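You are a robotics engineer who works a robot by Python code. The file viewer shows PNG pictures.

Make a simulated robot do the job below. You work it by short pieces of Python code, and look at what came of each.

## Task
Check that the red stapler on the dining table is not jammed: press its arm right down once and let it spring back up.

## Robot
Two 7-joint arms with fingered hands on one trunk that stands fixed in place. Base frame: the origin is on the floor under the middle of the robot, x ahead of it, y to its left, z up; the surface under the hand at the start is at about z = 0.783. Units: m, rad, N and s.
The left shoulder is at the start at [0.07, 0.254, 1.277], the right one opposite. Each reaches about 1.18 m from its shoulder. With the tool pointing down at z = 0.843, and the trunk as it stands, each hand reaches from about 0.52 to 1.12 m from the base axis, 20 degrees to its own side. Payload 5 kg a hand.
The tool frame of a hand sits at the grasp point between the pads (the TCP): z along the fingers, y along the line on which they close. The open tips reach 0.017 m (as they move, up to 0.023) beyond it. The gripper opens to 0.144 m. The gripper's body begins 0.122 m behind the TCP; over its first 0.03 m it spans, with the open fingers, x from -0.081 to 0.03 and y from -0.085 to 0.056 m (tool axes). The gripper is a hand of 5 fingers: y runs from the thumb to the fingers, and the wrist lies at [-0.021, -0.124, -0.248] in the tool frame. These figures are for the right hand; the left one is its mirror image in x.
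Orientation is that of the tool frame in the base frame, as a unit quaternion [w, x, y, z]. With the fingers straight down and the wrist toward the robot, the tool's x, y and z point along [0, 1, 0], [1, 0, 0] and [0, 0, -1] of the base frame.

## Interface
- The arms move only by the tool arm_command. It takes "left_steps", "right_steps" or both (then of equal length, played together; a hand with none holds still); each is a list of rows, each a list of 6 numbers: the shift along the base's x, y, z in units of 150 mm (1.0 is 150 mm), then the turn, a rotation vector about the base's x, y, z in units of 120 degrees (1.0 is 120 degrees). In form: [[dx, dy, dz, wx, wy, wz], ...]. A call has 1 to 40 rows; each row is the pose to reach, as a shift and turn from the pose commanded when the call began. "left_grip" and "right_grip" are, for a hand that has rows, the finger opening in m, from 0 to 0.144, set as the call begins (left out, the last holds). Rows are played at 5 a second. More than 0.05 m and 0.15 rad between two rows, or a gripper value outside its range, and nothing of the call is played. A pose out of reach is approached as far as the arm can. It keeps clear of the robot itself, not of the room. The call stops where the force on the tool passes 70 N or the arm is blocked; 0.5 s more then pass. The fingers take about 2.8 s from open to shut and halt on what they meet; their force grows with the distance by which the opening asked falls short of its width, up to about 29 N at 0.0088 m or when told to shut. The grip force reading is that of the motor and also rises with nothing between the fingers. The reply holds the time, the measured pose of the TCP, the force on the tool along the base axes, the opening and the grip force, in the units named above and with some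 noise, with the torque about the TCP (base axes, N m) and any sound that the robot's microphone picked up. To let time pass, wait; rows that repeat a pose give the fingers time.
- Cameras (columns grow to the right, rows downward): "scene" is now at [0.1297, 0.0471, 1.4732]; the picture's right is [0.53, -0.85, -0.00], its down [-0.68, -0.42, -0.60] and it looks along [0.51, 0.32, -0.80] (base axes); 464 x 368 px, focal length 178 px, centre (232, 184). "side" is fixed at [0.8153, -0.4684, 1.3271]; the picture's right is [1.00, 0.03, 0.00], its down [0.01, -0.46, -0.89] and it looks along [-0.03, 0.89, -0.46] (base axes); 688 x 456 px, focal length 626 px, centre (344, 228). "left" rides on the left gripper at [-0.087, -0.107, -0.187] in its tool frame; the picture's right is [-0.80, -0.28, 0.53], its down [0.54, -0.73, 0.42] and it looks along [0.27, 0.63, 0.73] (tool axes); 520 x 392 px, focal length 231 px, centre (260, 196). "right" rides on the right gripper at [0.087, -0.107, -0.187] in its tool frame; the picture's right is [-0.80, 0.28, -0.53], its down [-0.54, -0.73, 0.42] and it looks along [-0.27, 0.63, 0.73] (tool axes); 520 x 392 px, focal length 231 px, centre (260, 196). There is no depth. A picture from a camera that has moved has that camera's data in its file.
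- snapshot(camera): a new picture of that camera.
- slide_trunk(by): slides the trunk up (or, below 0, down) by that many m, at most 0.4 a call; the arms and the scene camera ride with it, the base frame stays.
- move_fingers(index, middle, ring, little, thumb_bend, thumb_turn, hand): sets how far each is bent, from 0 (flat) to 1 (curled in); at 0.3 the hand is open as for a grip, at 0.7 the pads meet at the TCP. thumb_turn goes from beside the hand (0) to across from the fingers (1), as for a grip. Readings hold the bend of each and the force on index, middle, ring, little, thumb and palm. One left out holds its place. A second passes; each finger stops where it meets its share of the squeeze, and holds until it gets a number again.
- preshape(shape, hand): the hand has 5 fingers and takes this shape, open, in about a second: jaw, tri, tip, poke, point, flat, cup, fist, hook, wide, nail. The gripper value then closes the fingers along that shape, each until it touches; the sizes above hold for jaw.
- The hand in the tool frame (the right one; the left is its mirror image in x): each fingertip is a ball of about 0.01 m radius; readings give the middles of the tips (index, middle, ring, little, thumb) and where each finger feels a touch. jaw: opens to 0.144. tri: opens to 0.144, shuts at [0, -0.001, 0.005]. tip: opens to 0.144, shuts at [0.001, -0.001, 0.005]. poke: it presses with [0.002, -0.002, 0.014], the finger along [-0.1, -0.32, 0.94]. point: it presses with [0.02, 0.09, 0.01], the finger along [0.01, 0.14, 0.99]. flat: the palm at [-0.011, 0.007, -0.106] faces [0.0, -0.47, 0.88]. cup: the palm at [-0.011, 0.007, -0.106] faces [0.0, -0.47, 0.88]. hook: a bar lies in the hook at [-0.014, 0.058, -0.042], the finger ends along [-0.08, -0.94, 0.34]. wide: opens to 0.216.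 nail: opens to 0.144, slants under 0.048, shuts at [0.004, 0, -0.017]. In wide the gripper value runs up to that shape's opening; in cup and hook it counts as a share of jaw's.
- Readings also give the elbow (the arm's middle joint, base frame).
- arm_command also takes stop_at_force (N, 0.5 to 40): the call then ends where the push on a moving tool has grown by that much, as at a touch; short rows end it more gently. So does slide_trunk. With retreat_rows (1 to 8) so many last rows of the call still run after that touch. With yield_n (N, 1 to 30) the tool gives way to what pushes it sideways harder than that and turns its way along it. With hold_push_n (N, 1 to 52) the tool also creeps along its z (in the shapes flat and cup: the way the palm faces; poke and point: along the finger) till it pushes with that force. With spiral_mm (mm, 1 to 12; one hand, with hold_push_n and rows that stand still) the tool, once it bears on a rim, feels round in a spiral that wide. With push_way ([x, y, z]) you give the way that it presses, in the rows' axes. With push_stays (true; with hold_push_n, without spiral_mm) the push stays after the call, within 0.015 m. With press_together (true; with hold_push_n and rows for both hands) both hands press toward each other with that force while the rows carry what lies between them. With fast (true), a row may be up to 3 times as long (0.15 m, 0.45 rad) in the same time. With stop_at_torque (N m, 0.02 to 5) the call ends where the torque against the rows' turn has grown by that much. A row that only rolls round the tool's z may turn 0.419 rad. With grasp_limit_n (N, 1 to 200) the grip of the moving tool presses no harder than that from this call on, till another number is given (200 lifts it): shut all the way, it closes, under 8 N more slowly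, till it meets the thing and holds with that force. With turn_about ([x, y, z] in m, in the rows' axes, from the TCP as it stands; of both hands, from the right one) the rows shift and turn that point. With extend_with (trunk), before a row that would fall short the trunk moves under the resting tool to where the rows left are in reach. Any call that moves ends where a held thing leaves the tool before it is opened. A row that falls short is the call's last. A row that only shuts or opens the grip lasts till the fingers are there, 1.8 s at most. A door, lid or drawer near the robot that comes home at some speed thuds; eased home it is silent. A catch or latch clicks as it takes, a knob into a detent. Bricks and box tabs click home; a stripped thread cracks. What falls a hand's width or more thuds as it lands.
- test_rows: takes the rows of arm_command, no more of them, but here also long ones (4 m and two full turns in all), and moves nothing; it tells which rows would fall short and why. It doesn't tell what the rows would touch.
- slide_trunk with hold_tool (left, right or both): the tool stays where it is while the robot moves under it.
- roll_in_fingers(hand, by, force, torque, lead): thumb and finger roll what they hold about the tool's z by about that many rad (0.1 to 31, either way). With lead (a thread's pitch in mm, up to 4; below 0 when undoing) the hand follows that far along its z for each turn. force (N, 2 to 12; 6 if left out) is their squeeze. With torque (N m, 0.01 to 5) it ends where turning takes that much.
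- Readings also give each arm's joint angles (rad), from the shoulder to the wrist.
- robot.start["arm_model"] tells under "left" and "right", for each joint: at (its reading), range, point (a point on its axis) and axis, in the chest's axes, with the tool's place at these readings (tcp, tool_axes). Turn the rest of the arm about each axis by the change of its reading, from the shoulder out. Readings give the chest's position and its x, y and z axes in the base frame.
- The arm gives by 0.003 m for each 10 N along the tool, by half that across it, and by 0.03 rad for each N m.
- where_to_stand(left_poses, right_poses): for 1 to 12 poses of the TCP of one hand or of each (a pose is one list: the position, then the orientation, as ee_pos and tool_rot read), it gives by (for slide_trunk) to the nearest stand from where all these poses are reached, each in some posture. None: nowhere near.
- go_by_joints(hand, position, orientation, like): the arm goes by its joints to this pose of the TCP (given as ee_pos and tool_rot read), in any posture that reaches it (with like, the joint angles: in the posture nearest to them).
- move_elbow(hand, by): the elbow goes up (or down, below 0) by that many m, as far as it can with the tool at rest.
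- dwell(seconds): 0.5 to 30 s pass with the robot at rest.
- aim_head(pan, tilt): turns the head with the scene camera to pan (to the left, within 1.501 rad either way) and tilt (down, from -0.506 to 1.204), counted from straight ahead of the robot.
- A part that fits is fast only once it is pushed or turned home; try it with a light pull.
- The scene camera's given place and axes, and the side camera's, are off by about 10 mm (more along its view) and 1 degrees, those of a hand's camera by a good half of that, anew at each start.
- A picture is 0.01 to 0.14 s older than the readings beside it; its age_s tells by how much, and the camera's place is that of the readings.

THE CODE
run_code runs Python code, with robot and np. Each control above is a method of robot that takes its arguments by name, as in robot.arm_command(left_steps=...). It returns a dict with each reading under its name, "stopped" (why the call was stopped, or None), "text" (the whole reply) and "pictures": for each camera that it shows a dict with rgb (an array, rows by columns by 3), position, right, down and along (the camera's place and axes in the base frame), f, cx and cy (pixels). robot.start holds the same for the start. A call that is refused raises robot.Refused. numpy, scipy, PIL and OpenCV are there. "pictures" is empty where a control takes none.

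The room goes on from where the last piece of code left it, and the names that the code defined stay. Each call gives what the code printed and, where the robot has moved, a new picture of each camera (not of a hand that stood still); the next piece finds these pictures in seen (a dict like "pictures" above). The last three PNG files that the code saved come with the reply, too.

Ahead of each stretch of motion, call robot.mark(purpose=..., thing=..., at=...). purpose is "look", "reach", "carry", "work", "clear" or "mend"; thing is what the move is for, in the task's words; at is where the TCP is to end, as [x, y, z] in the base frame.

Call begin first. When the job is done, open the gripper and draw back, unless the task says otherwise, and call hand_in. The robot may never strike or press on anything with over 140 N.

Request:
begin()

```text
The code runs in /workdir/runs/start0.
time: 0.0
left_ee_pos: [0.7293, 0.4237, 1.0545]
left_tool_rot: [-0.001, 0.707, 0.707, -0.001]
left_ft_force: [1.3, -0.5, -0.2]
left_moment: [-0.03, 0.01, 0.02]
left_gripper_width: 0.1438
left_finger_force: 0.0
left_shape: jaw
left_bend: [0.3, 0.3, 0.3, 0.3, 0.3, 0.97]
left_finger forces: [0.0, 0.0, 0.0, 0.1, 0.0, 0.0]
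left_fingertips: [[-0.0094, 0.0816, 0.0056], [0.0156, 0.0816, 0.0062], [0.0389, 0.0826, 0.0003], [0.0606, 0.0796, -0.0257], [-0.0007, -0.0833, 0.003]]
left_joint angles: [0.641, 0.81, -0.183, 1.957, 0.798, -1.7, 0.401]
left_elbow: [0.2943, 0.5869, 1.0353]
right_ee_pos: [0.8274, -0.0959, 1.0677]
right_tool_rot: [0.0, 0.707, 0.707, -0.002]
right_ft_force: [-0.1, 0.8, 0.3]
right_moment: [-0.02, -0.05, -0.01]
right_gripper_width: 0.1435
right_finger_force: 0.0
right_shape: jaw
right_bend: [0.3, 0.3, 0.3, 0.3, 0.3, 0.97]
right_finger forces: [0.0, 0.0, 0.0, 0.0, 0.0, 0.0]
right_fingertips: [[0.0093, 0.0808, 0.0055], [-0.0165, 0.0826, 0.0057], [-0.0392, 0.0828, -0.0005], [-0.0611, 0.0796, -0.0256], [0.0003, -0.0824, 0.0032]]
right_joint angles: [0.873, 0.084, -0.377, 1.721, 0.166, -1.894, 0.408]
right_elbow: [0.45, -0.2797, 0.9994]
trunk travel left (down, up): [-0.375, 0.565]
chest position: [0.0065, 0.0017, 1.2767]
chest axes: [[1.0, 0.0002, -0.0059], [-0.0002, 1.0, -0.0018], [0.0059, 0.0018, 1.0]]
head pan, tilt: [0.56, 0.918]
at 0 s; pictures: scene, right, left, side
```

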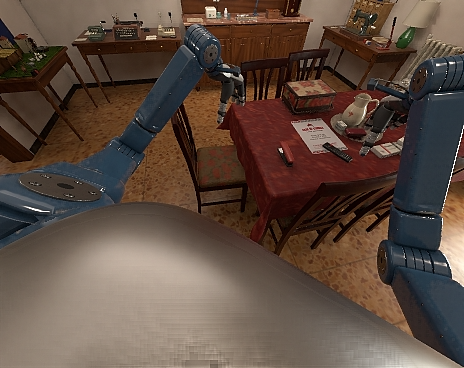

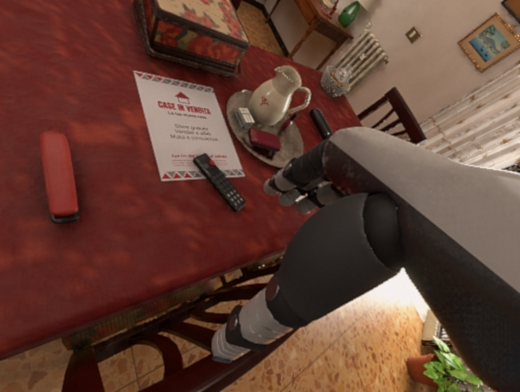

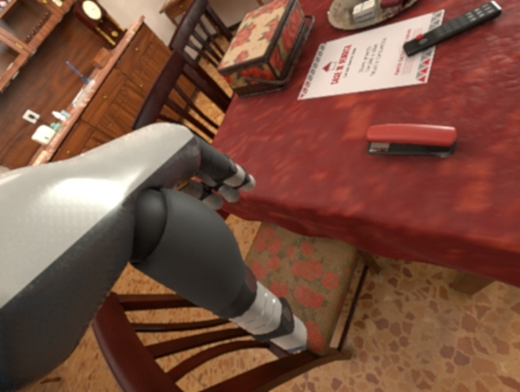

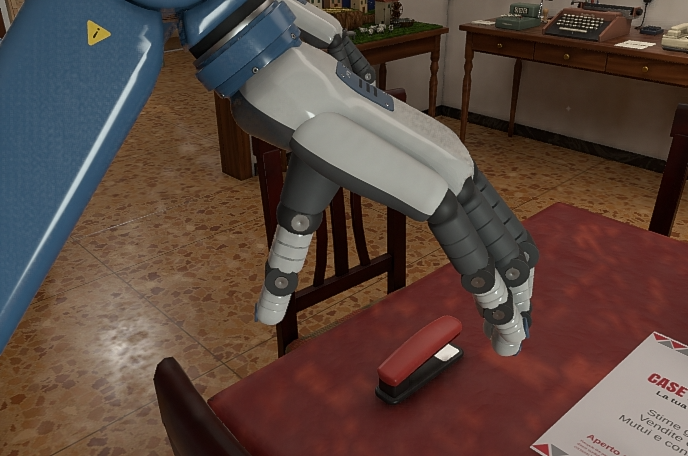

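```python
from PIL import Image
import numpy as np
P=robot.start['pictures']
for k,v in P.items():
    print(k,{a:(np.round(b,4).tolist() if a!='rgb' else b.shape) for a,b in v.items()})
def crop(p,box,s,name):
    im=Image.fromarray(np.asarray(p['rgb']).astype(np.uint8)).crop(box)
    im=im.resize((im.width*s,im.height*s),Image.BICUBIC); im.save(name)
crop(P['side'],(360,300,480,420),8,'a.png')
crop(P['left'],(350,105,470,175),8,'b.png')
crop(P['right'],(10,120,120,230),8,'c.png')
print(robot.start.keys())
```

```text
scene {'position': [0.1297, 0.0471, 1.4732], 'right': [0.5315, -0.8471, -0.0016], 'down': [-0.6762, -0.4231, -0.6031], 'along': [0.5102, 0.3216, -0.7977], 'f': 178.3, 'cx': 232.0, 'cy': 184.0, 'age_s': 0.032, 'rgb': (368, 464, 3)}
right {'position': [0.7201, -0.0063, 1.2545], 'right': [0.2841, -0.7962, 0.534], 'down': [-0.7264, -0.5424, -0.4221], 'along': [0.6258, -0.268, -0.7325], 'f': 231.2, 'cx': 260.0, 'cy': 196.0, 'age_s': 0.029, 'rgb': (392, 520, 3)}
left {'position': [0.6226, 0.3366, 1.24], 'right': [-0.2857, -0.7967, -0.5326], 'down': [-0.7255, 0.5429, -0.4231], 'along': [0.6262, 0.2655, -0.733], 'f': 231.2, 'cx': 260.0, 'cy': 196.0, 'age_s': 0.054, 'rgb': (392, 520, 3)}
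side {'position': [0.8153, -0.4684, 1.3271], 'right': [0.9995, 0.0309, 0.0], 'down': [0.0141, -0.4557, -0.89], 'along': [-0.0275, 0.8896, -0.4559], 'f': 626.4, 'cx': 344.0, 'cy': 228.0, 'age_s': 0.048, 'rgb': (456, 688, 3)}
dict_keys(['stopped', 'text', 'time', 'left_ee_pos', 'left_tool_rot', 'left_ft_force', 'left_moment', 'left_gripper_width', 'left_finger_force', 'left_shape', 'left_bend', 'left_finger forces', 'left_fingertips', 'left_joint angles', 'left_elbow', 'right_ee_pos', 'right_tool_rot', 'right_ft_force', 'right_moment', 'right_gripper_width', 'right_finger_force', 'right_shape', 'right_bend', 'right_finger forces', 'right_fingertips', 'right_joint angles', 'right_elbow', 'trunk travel left (down, up)', 'chest position', 'chest axes', 'head pan, tilt', 'pictures', 'arm_model'])
at 0 s; pictures: a.png, b.png, c.png
```

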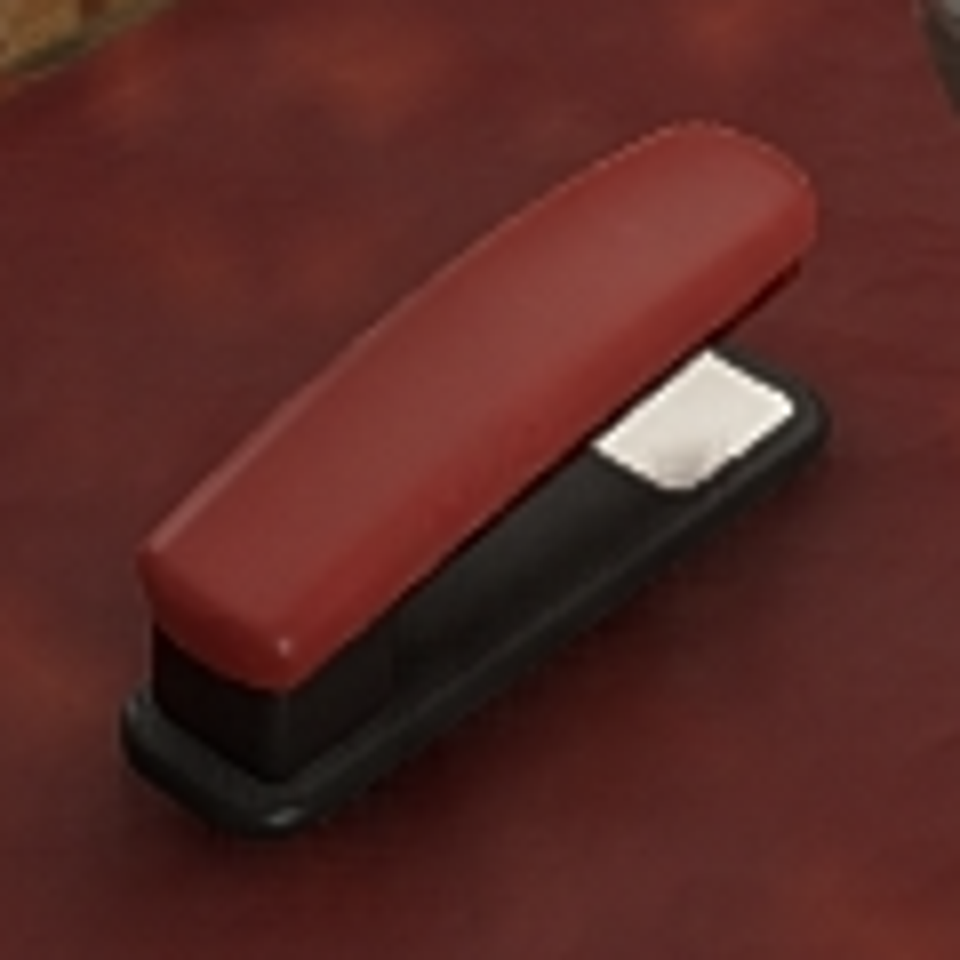

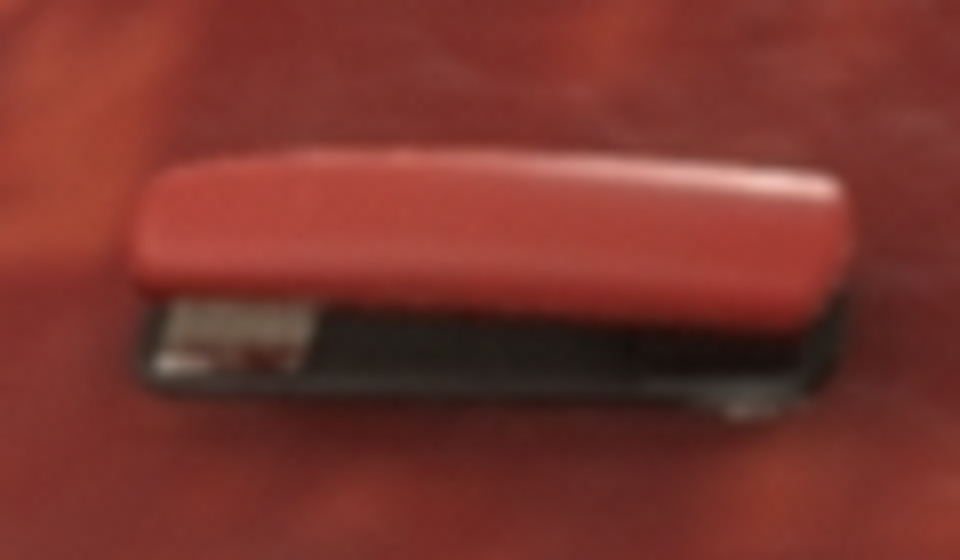

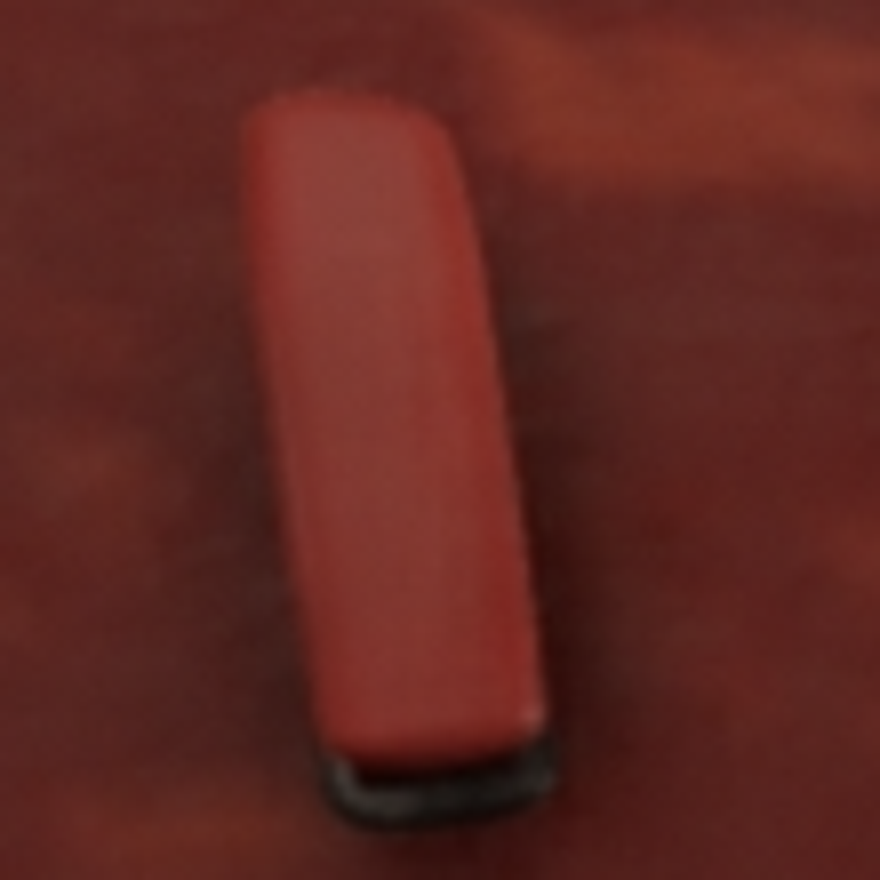

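```python
def ray(p,u,v):
    d=np.array(p['along'])+np.array(p['right'])*(u-p['cx'])/p['f']+np.array(p['down'])*(v-p['cy'])/p['f']
    return np.array(p['position']),d/np.linalg.norm(d)
def proj(p,X):
    d=np.array(X)-np.array(p['position']); z=d@np.array(p['along'])
    return np.array([p['cx']+p['f']*(d@np.array(p['right']))/z,p['cy']+p['f']*(d@np.array(p['down']))/z])
def tri(obs):
    A=np.zeros((3,3));b=np.zeros(3)
    for p,u,v in obs:
        o,d=ray(p,u,v);M=np.eye(3)-np.outer(d,d);A+=M;b+=M@o
    X=np.linalg.solve(A,b)
    return X,[np.round(proj(p,X)-[u,v],1).tolist() for p,u,v in obs]
def onz(p,u,v,z):
    o,d=ray(p,u,v);return o+d*(z-o[2])/d[2]
S=lambda u,v:(P['side'],360+u/8,300+v/8)
L=lambda u,v:(P['left'],350+u/8,105+v/8)
R=lambda u,v:(P['right'],10+u/8,120+v/8)
for n,o in dict(nose=[S(755,150),L(160,210),R(350,110)],rear=[S(210,605),L(830,235),R(435,725)],anvil=[S(700,415),L(240,335)],baserearR=[S(275,825),R(555,790)],baserearL=[S(125,735),R(345,815),L(780,415)]).items():
    X,e=tri(o);print(n,X.round(4),e)
    if len(o)==3:
        for i in range(3): print('   ',tri([o[j] for j in range(3) if j!=i])[0].round(4))
for n,o in dict(s_rR=S(275,835),s_rL=S(122,740),s_fR=S(830,435),l_rL=L(780,420),l_fL=L(145,390),r_rL=R(345,825),r_rR=R(555,795)).items(): print(n,onz(*o,0.783).round(4))
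crop(P['scene'],(265,130,315,180),14,'a.png')
```

```text
nose [0.9375 0.2156 0.8435] [[-1.7, 0.6], [0.4, 0.6], [1.5, -1.9]]
    [0.9354 0.2153 0.8445]
    [0.9376 0.2173 0.8413]
    [0.9393 0.2155 0.8443]
rear [0.8456 0.1248 0.8245] [[-2.0, -0.7], [0.7, 1.5], [3.1, -2.2]]
    [0.8426 0.1255 0.829 ]
    [0.8453 0.1283 0.8191]
    [0.8482 0.1237 0.8247]
anvil [0.9319 0.209  0.7936] [[-1.3, 0.8], [-0.8, -0.6]]
baserearR [0.8544 0.1124 0.7895] [[-3.4, 1.4], [1.3, -2.5]]
baserearL [0.8343 0.1391 0.7842] [[-1.6, 0.5], [1.8, -3.4], [2.0, 1.2]]
    [0.8332 0.139  0.7845]
    [0.837  0.1398 0.7849]
    [0.8327 0.1385 0.7837]
s_rR [0.8591 0.1198 0.783 ]
s_rL [0.8359 0.1403 0.783 ]
s_fR [0.9578 0.2196 0.783 ]
l_rL [0.8378 0.1399 0.783 ]
l_fL [0.9384 0.2324 0.783 ]
r_rL [0.8273 0.1362 0.783 ]
r_rR [0.8508 0.112  0.783 ]
at 0 s; pictures: a.png
```

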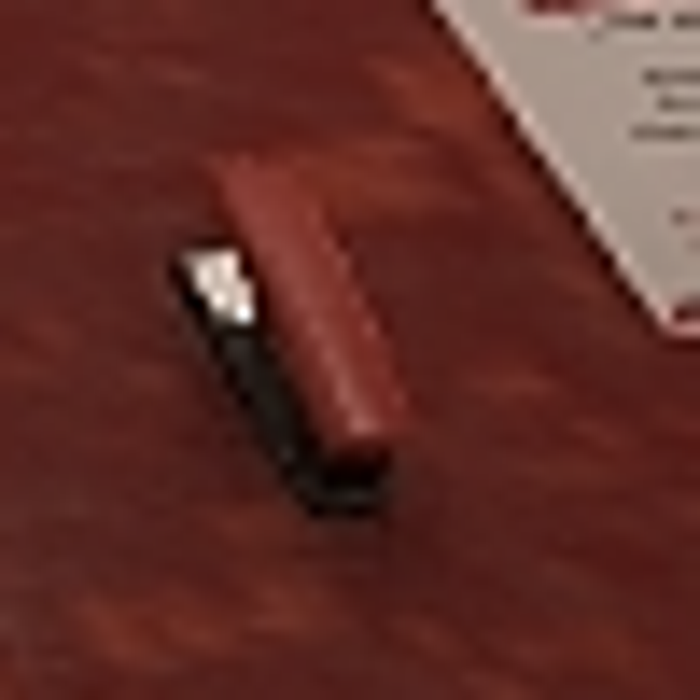

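```python
crop(P['scene'],(150,20,420,270),4,'a.png')
from scipy.spatial.transform import Rotation as Rot
def q2R(q): return Rot.from_quat([q[1],q[2],q[3],q[0]])
def R2q(r):
    q=r.as_quat();return [q[3],q[0],q[1],q[2]]
print(tri([(P['scene'],322,185),(P['side'],165,360)]))
print(robot.start['arm_model']['left'])
R0=q2R(robot.start['left_tool_rot'])
f=np.array([0.1,-0.32,0.94]);f/=np.linalg.norm(f)
fb=R0.apply(f);print(fb)
ax=np.cross(fb,[0,0,-1]);ang=np.arcsin(np.linalg.norm(ax));Ral=Rot.from_rotvec(ax/np.linalg.norm(ax)*ang)
for yaw in (0,-15,-30,15):
    Rt=Rot.from_euler('z',yaw,degrees=True)*Ral*R0
    tip=np.array([0.921,0.199,0.89]);tcp=tip-Rt.apply([-0.002,-0.002,0.014])
    rv=(Rt*R0.inv()).as_rotvec()
    d=tcp-np.array(robot.start['left_ee_pos'])
    rows=[list(np.r_[d*s/0.15,rv*s/np.radians(120)]) for s in np.linspace(0.1,1,10)]
    rows.append(list(np.r_[(d+[0,0,-0.07])/0.15,rv/np.radians(120)]))
    print(yaw,'wrist',(tcp+Rt.apply([0.021,-0.124,-0.248])).round(3),'cam',(tcp+Rt.apply([-0.087,-0.107,-0.187])).round(3),robot.test_rows(left_steps=rows)['text'])
```

```text
(array([ 0.63457479, -0.02040337,  0.95538704]), [[-0.3, -1.1], [-3.3, 3.7]])
{'at': [0.64071, 0.81053, -0.18291, 1.95599, 0.79814, -1.6996, 0.40195], 'range': [[-1.15192, 2.96706], [-0.40143, 2.56563], [-2.56563, 2.56563], [0.03491, 2.51327], [-2.86234, 2.86234], [-2.00713, 2.00713], [-3.00197, 3.00197]], 'point': [[0.0624, 0.1694, 0.0011], [0.0624, 0.2515, 0.0013], [0.1207, 0.3533, -0.0758], [0.2872, 0.5866, -0.2384], [0.4012, 0.5547, -0.1589], [0.5906, 0.4403, 0.0342], [0.6242, 0.4404, -0.0093]], 'axis': [[0.0, -1.0, -0.0018], [0.7981, -0.0011, 0.6025], [-0.4152, -0.7256, 0.5487], [0.2842, -0.6764, -0.6795], [-0.6448, 0.3896, -0.6576], [-0.3097, -0.9197, -0.2413], [-0.6102, -0.0024, 0.7922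]], 'slides': [False, False, False, False, False, False, False], 'tcp': [0.7176, 0.4197, -0.2127], 'tool_axes': [[-0.0003, 1.0, 0.0028], [0.9999, 0.0003, 0.0105], [0.0105, 0.0028, -0.9999]]}
[-0.3233051   0.1002006  -0.94097484]
0 wrist [0.722 0.246 1.095] cam [0.756 0.133 1.054] every row is in reach
left fingertips at the last pose, as now bent (base frame): [[0.996, 0.193, 0.857], [0.998, 0.218, 0.854], [0.997, 0.241, 0.857], [0.986, 0.266, 0.879], [0.84, 0.199, 0.805]]
-15 wrist [0.741 0.296 1.095] cam [0.744 0.178 1.054] every row is in reach
left fingertips at the last pose, as now bent (base frame): [[0.992, 0.174, 0.857], [1.0, 0.197, 0.854], [1.006, 0.22, 0.857], [1.002, 0.246, 0.879], [0.844, 0.22, 0.805]]
-30 wrist [0.772 0.339 1.095] cam [0.745 0.224 1.054] every row is in reach
left fingertips at the last pose, as now bent (base frame): [[0.984, 0.156, 0.857], [0.997, 0.176, 0.854], [1.009, 0.197, 0.857], [1.011, 0.224, 0.879], [0.852, 0.239, 0.805]]
15 wrist [0.716 0.193 1.095] cam [0.778 0.092 1.054] every row is in reach
left fingertips at the last pose, as now bent (base frame): [[0.995, 0.213, 0.857], [0.99, 0.237, 0.854], [0.983, 0.26, 0.857], [0.966, 0.28, 0.879], [0.843, 0.179, 0.805]]
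at 0 s; pictures: scene, side, a.png
```

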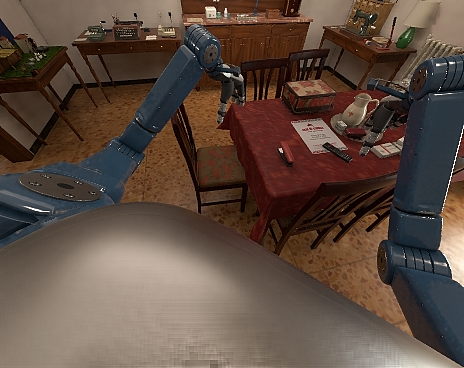

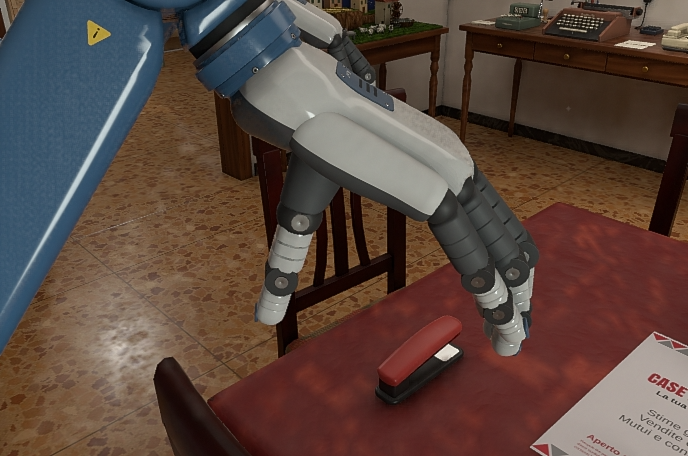

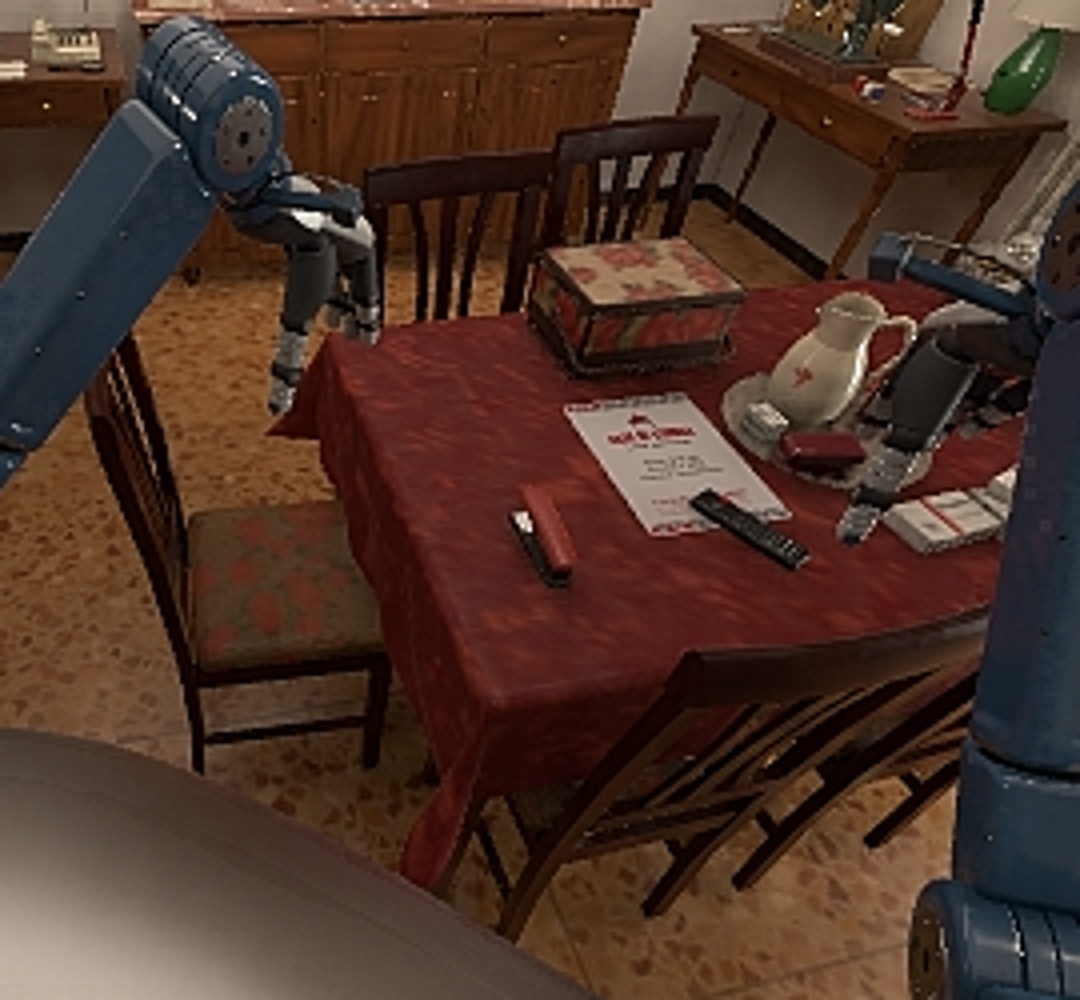

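```python
print('left chair post',onz(P['scene'],171,116,0.955))
Rt=Rot.from_euler('z',-15,degrees=True)*Ral*R0
off=np.array([-0.002,-0.002,0.014])
tip=np.array([0.921,0.199,0.885]);tcp=tip-Rt.apply(off)
robot.mark(purpose='reach',thing='red stapler',at=tcp.tolist())
r=robot.preshape(shape='poke',hand='left');print(r['text'])
p0=np.array(robot.start['left_ee_pos']);d=tcp-p0;rv=(Rt*R0.inv()).as_rotvec()
rows=[]
N=13
for t in np.linspace(1/N,1,N):
    s=3*t*t-2*t**3
    sxy=1-(1-s)**1.4; sz=s**1.3
    rows.append([d[0]*sxy/0.15,d[1]*sxy/0.15,d[2]*sz/0.15,*(rv*sxy/np.radians(120))])
print(np.linalg.norm(np.diff(np.vstack([np.zeros(6),rows])[:,:3],axis=0),axis=1).max()*0.15)
r=robot.arm_command(left_steps=rows);print(r['text'])
cmd=tcp.copy()
```

```text
left chair post [0.66536055 0.753184   0.955     ]
time: 1.6
left_ee_pos: [0.7294, 0.4235, 1.0548]
left_tool_rot: [-0.001, 0.707, 0.707, -0.001]
left_ft_force: [-0.5, 0.5, 0.6]
left_moment: [-0.02, -0.06, -0.01]
left_gripper_width: 0.0001
left_finger_force: 0.1
left_shape: poke
left_bend: [0.66, 0.9, 0.93, 0.92, 1.0, 0.96]
left_finger forces: [0.1, 0.0, 0.1, 0.1, 0.0, 0.0]
left_fingertips: [[-0.0022, 0.0092, 0.0075], [0.0132, -0.005, -0.0591], [0.0363, -0.0099, -0.0748], [0.0542, -0.0132, -0.0791], [-0.0136, 0.0005, -0.0544]]
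left_joint angles: [0.641, 0.812, -0.182, 1.958, 0.799, -1.702, 0.403]
left_elbow: [0.2943, 0.5869, 1.0353]
right_ee_pos: [0.8271, -0.0948, 1.0677]
right_tool_rot: [0.0, 0.707, 0.707, -0.002]
right_ft_force: [0.9, 0.2, 0.4]
right_moment: [0.01, 0.0, -0.03]
right_gripper_width: 0.1435
right_finger_force: 0.1
right_shape: jaw
right_bend: [0.3, 0.3, 0.3, 0.3, 0.3, 0.97]
right_finger forces: [0.0, 0.0, 0.1, 0.1, 0.0, 0.0]
right_fingertips: [[0.0093, 0.0808, 0.0055], [-0.0165, 0.0826, 0.0057], [-0.0392, 0.0828, -0.0005], [-0.0611, 0.0796, -0.0256], [0.0003, -0.0824, 0.0032]]
right_joint angles: [0.873, 0.084, -0.377, 1.721, 0.166, -1.895, 0.408]
right_elbow: [0.45, -0.2797, 0.9994]
trunk travel left (down, up): [-0.375, 0.565]
chest position: [0.0062, 0.0017, 1.2767]
chest axes: [[1.0, 0.0, -0.0057], [0.0, 1.0, -0.0018], [0.0057, 0.0018, 1.0]]
head pan, tilt: [0.56, 0.918]
0.0414079264845241
time: 5.3
left_ee_pos: [0.9194, 0.2028, 0.8995]
left_tool_rot: [0.161, 0.781, 0.601, 0.059]
left_ft_force: [-0.8, 0.3, 0.3]
left_moment: [0.0, -0.02, -0.01]
left_gripper_width: 0.0001
left_finger_force: 0.2
left_shape: poke
left_bend: [0.71, 0.93, 0.95, 0.96, 1.0, 1.0]
left_finger forces: [0.0, 0.1, 0.0, 0.1, 0.0, 0.1]
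left_fingertips: [[-0.0035, 0.0013, 0.0051], [0.0135, -0.0055, -0.0667], [0.0359, -0.0097, -0.0786], [0.0525, -0.0128, -0.0873], [-0.0084, -0.0038, -0.0576]]
left_joint angles: [0.632, 0.433, -0.414, 1.566, 0.576, -1.002, 0.187]
left_elbow: [0.3531, 0.4372, 0.9493]
right_ee_pos: [0.8273, -0.0948, 1.0675]
right_tool_rot: [0.0, 0.707, 0.707, -0.002]
right_ft_force: [0.2, 0.0, -0.9]
right_moment: [0.01, -0.02, -0.03]
right_gripper_width: 0.1435
right_finger_force: 0.0
right_shape: jaw
right_bend: [0.3, 0.3, 0.3, 0.3, 0.3, 0.97]
right_finger forces: [0.0, 0.0, 0.0, 0.0, 0.0, 0.0]
right_fingertips: [[0.0093, 0.0808, 0.0055], [-0.0165, 0.0826, 0.0057], [-0.0392, 0.0828, -0.0005], [-0.0611, 0.0796, -0.0256], [0.0003, -0.0824, 0.0032]]
right_joint angles: [0.873, 0.082, -0.379, 1.721, 0.166, -1.897, 0.408]
right_elbow: [0.4481, -0.277, 1.0017]
left joints allow a turn about the tool's z of: [2.793, -3.316]
trunk travel left (down, up): [-0.375, 0.565]
chest position: [0.0082, 0.0024, 1.2775]
chest axes: [[1.0, 0.0, -0.0064], [0.0, 1.0, -0.0009], [0.0064, 0.0009, 1.0]]
head pan, tilt: [0.56, 0.918]
at 5 s; pictures: scene, left, side
```

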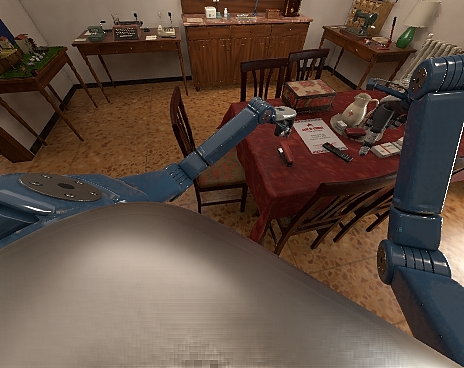

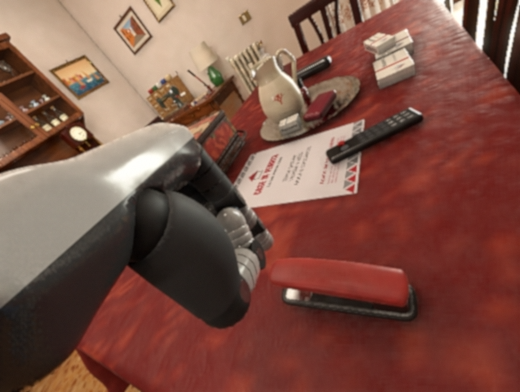

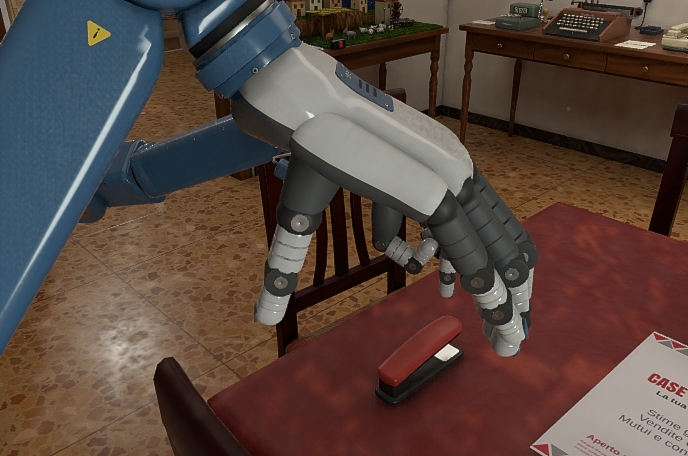

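```python
Q={k:robot.snapshot(camera=k)['pictures'][k] for k in ('left','side','right')}
Rm=q2R(r['left_tool_rot']);ball=np.array(r['left_ee_pos'])+Rm.apply(r['left_fingertips'][0]);print('ball',ball)
from PIL import ImageDraw
def cropm(p,box,s,name,pts):
    im=Image.fromarray(np.asarray(p['rgb']).astype(np.uint8)).crop(box)
    im=im.resize((im.width*s,im.height*s),Image.BICUBIC);dr=ImageDraw.Draw(im)
    for X,c in pts:
        u,v=(proj(p,X)-box[:2])*s;dr.ellipse([u-3,v-3,u+3,v+3],fill=c)
    im.save(name)
pts=[(ball,'lime'),([ball[0],ball[1],0.846],'cyan'),([0.9375,0.2156,0.8435],'yellow'),([0.8456,0.1248,0.8245],'yellow')]
cropm(Q['left'],(240,210,430,335),6,'a.png',pts)
cropm(Q['side'],(360,260,490,420),7,'b.png',pts)
cropm(Q['right'],(0,80,120,230),7,'c.png',pts)
```

```text
ball [0.9211025  0.19823532 0.89547319]
at 5 s; pictures: a.png, b.png, c.png
```

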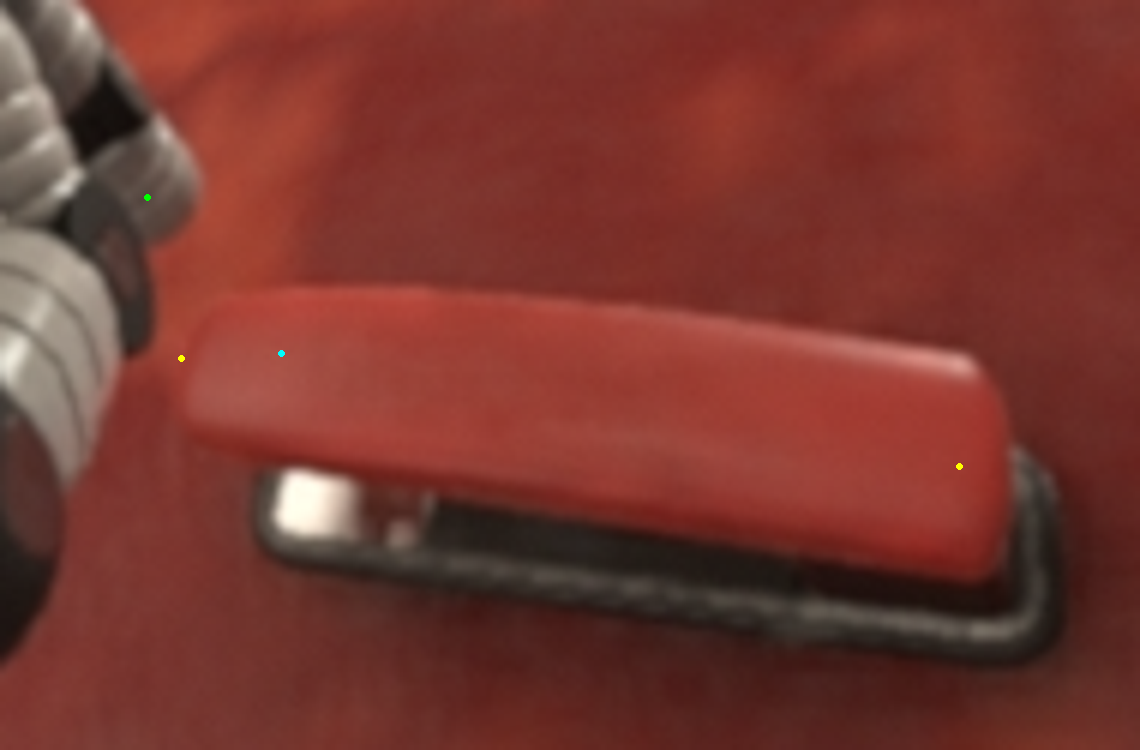

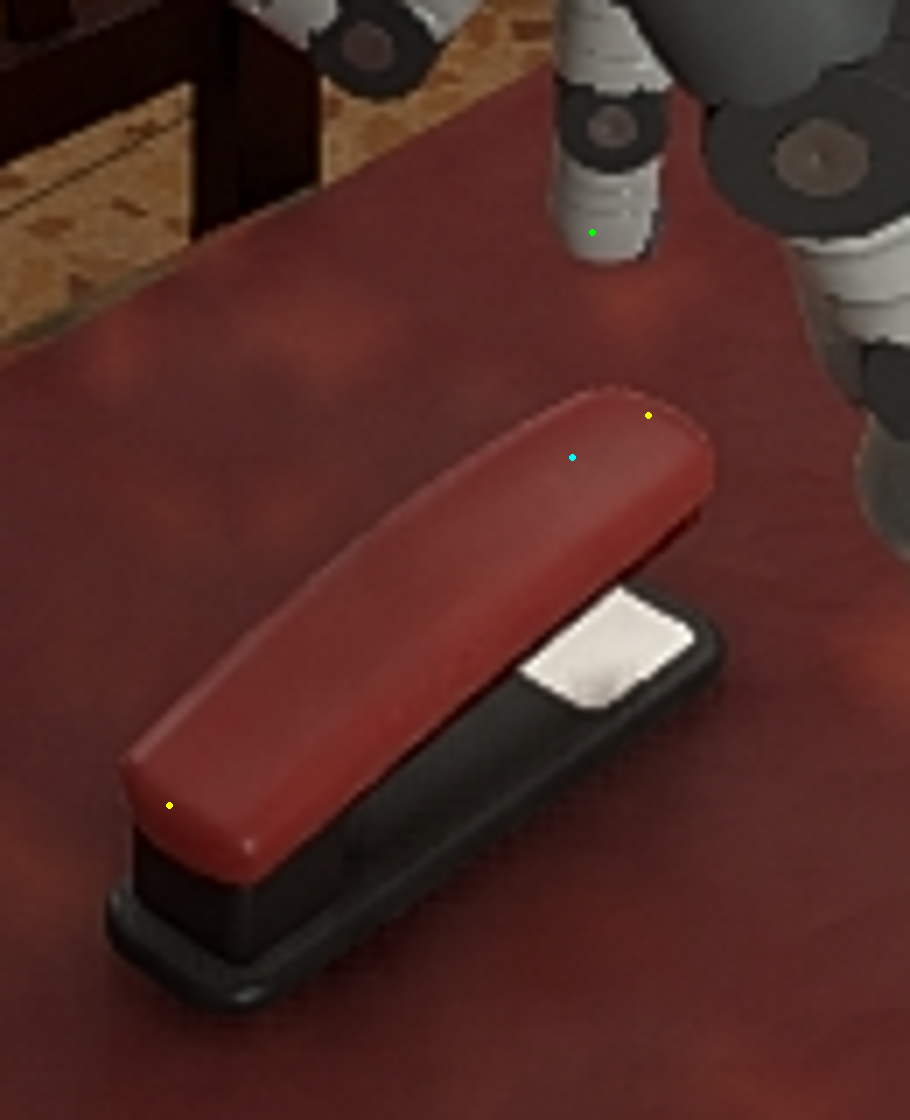

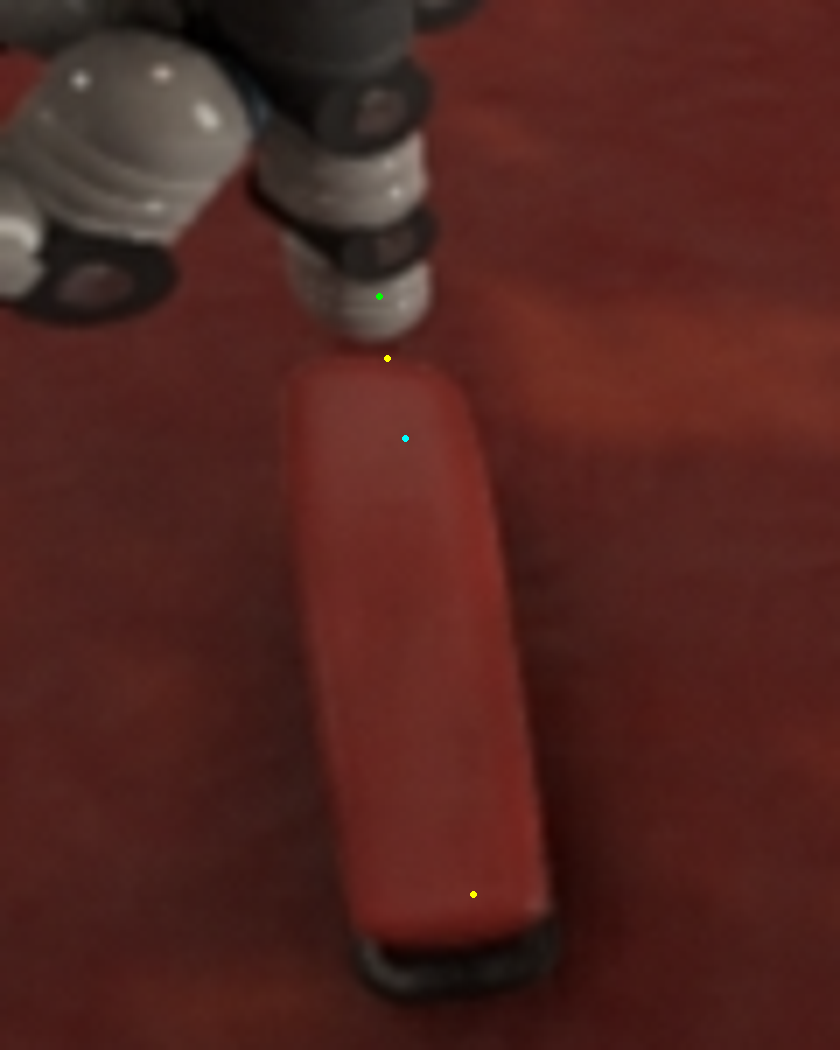

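```python
def brief(r):
    print({k:r.get(k) for k in ('stopped','time','left_ee_pos','left_tool_rot','left_ft_force','left_moment','left_bend','left_finger forces')})
    b=np.array(r['left_ee_pos'])+q2R(r['left_tool_rot']).apply(r['left_fingertips'][0]);print('ball',b.round(4))
    for l in r['text'].split('\n'):
        if not l.startswith(('left_','right_','chest','trunk','head','time')): print(l)
    return b
robot.mark(purpose='work',thing="red stapler's arm",at=[cmd[0]-0.002,cmd[1]-0.001,cmd[2]-0.066])
zs=list(np.arange(0.005,0.0451,0.005))+list(np.arange(0.048,0.0571,0.003))+list(np.arange(0.059,0.0731,0.002))
rows=[[-0.002*min(1,z/0.03)/0.15,-0.001*min(1,z/0.03)/0.15,-z/0.15,0,0,0] for z in zs]
r=robot.arm_command(left_steps=rows,stop_at_force=20)
ball=brief(r)
Q={k:robot.snapshot(camera=k)['pictures'][k] for k in ('left','side','right')}
cropm(Q['left'],(220,170,450,335),5,'a.png',[])
cropm(Q['side'],(360,280,490,420),7,'b.png',[])
```

```text
{'stopped': None, 'time': 10.1, 'left_ee_pos': [0.918, 0.2006, 0.8373], 'left_tool_rot': [0.165, 0.781, 0.6, 0.062], 'left_ft_force': [1.2, 3.2, 15.4], 'left_moment': [-0.09, -0.06, 0.03], 'left_bend': [0.71, 0.93, 0.95, 0.96, 1.0, 1.0], 'left_finger forces': [16.0, 0.0, 0.1, 0.1, 0.0, 0.0]}
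ball [0.9185 0.1969 0.8338]
left joints allow a turn about the tool's z of: [2.094, -3.142]
heard: thud
at 10 s; pictures: scene, left, side, a.png, b.png
```

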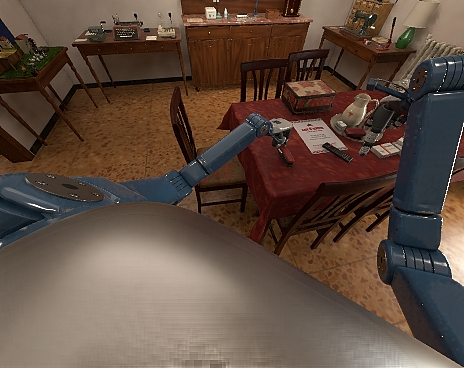

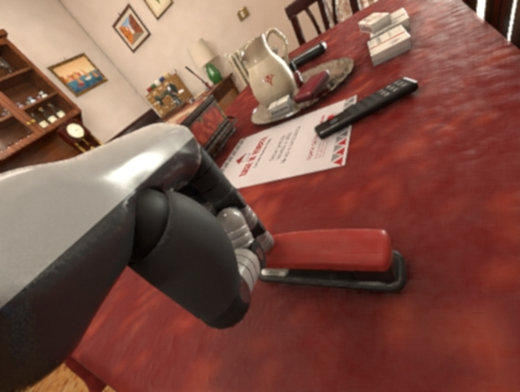

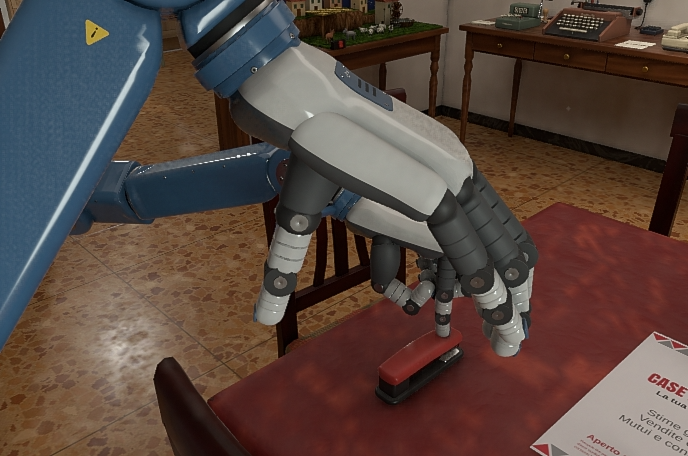

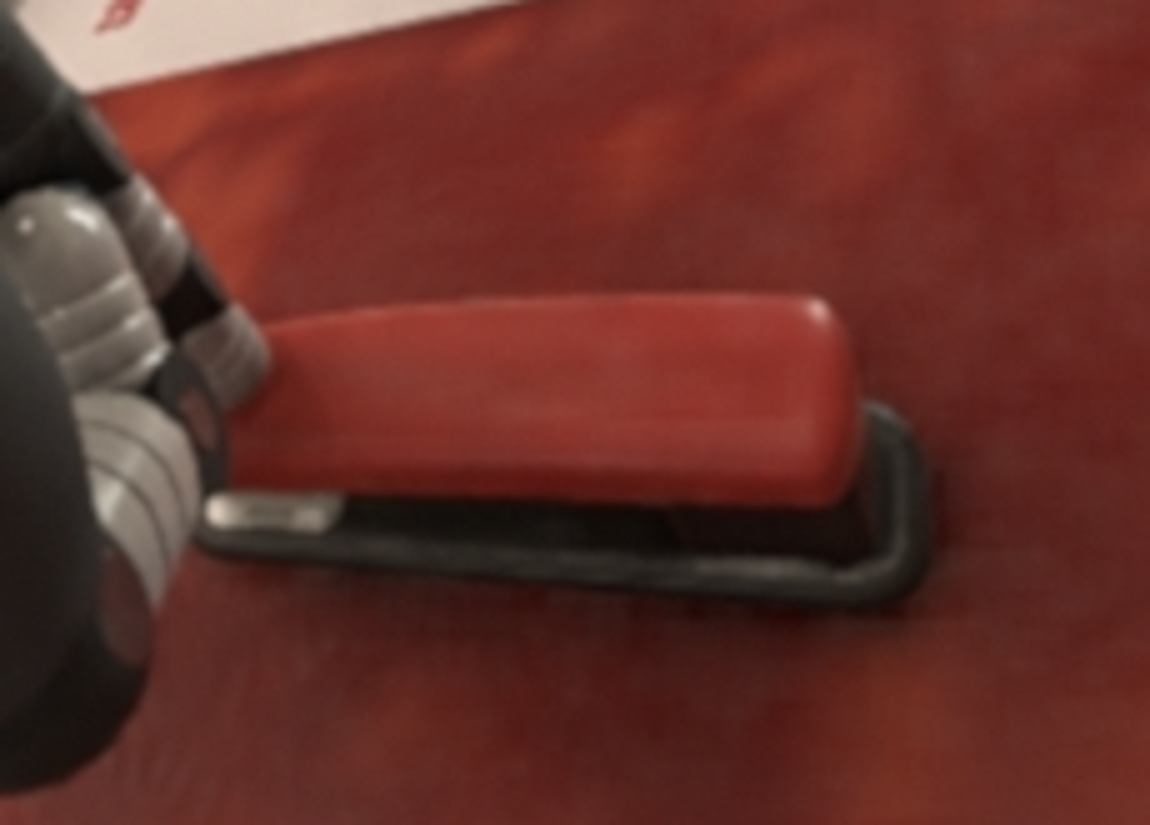

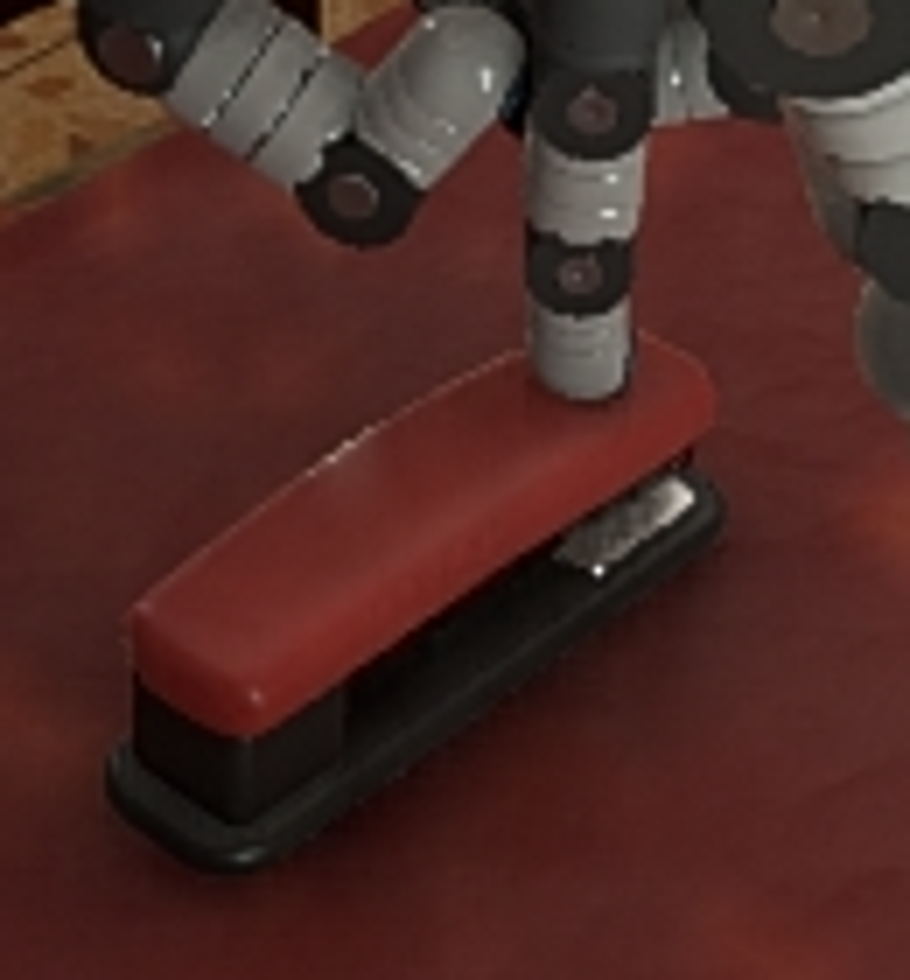

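```python
rows=[[0,0,-z/0.15,0,0,0] for z in np.arange(0.002,0.0121,0.002)]
r=robot.arm_command(left_steps=rows,stop_at_force=18)
ball=brief(r)
Q2={k:robot.snapshot(camera=k)['pictures'][k] for k in ('left','side','right')}
cropm(Q2['left'],(220,170,450,335),5,'a.png',[])
cropm(Q2['side'],(360,280,490,420),7,'b.png',[])
```

```text
{'stopped': None, 'time': 11.6, 'left_ee_pos': [0.9179, 0.2006, 0.837], 'left_tool_rot': [0.172, 0.78, 0.598, 0.065], 'left_ft_force': [-1.7, 2.2, 32.6], 'left_moment': [-0.22, -0.1, -0.01], 'left_bend': [0.71, 0.93, 0.95, 0.96, 1.0, 1.0], 'left_finger forces': [32.3, 0.0, 0.0, 0.0, 0.1, 0.1]}
ball [0.9188 0.1961 0.8337]
left joints allow a turn about the tool's z of: [2.094, -2.967]
at 12 s; pictures: scene, side, a.png, b.png
```

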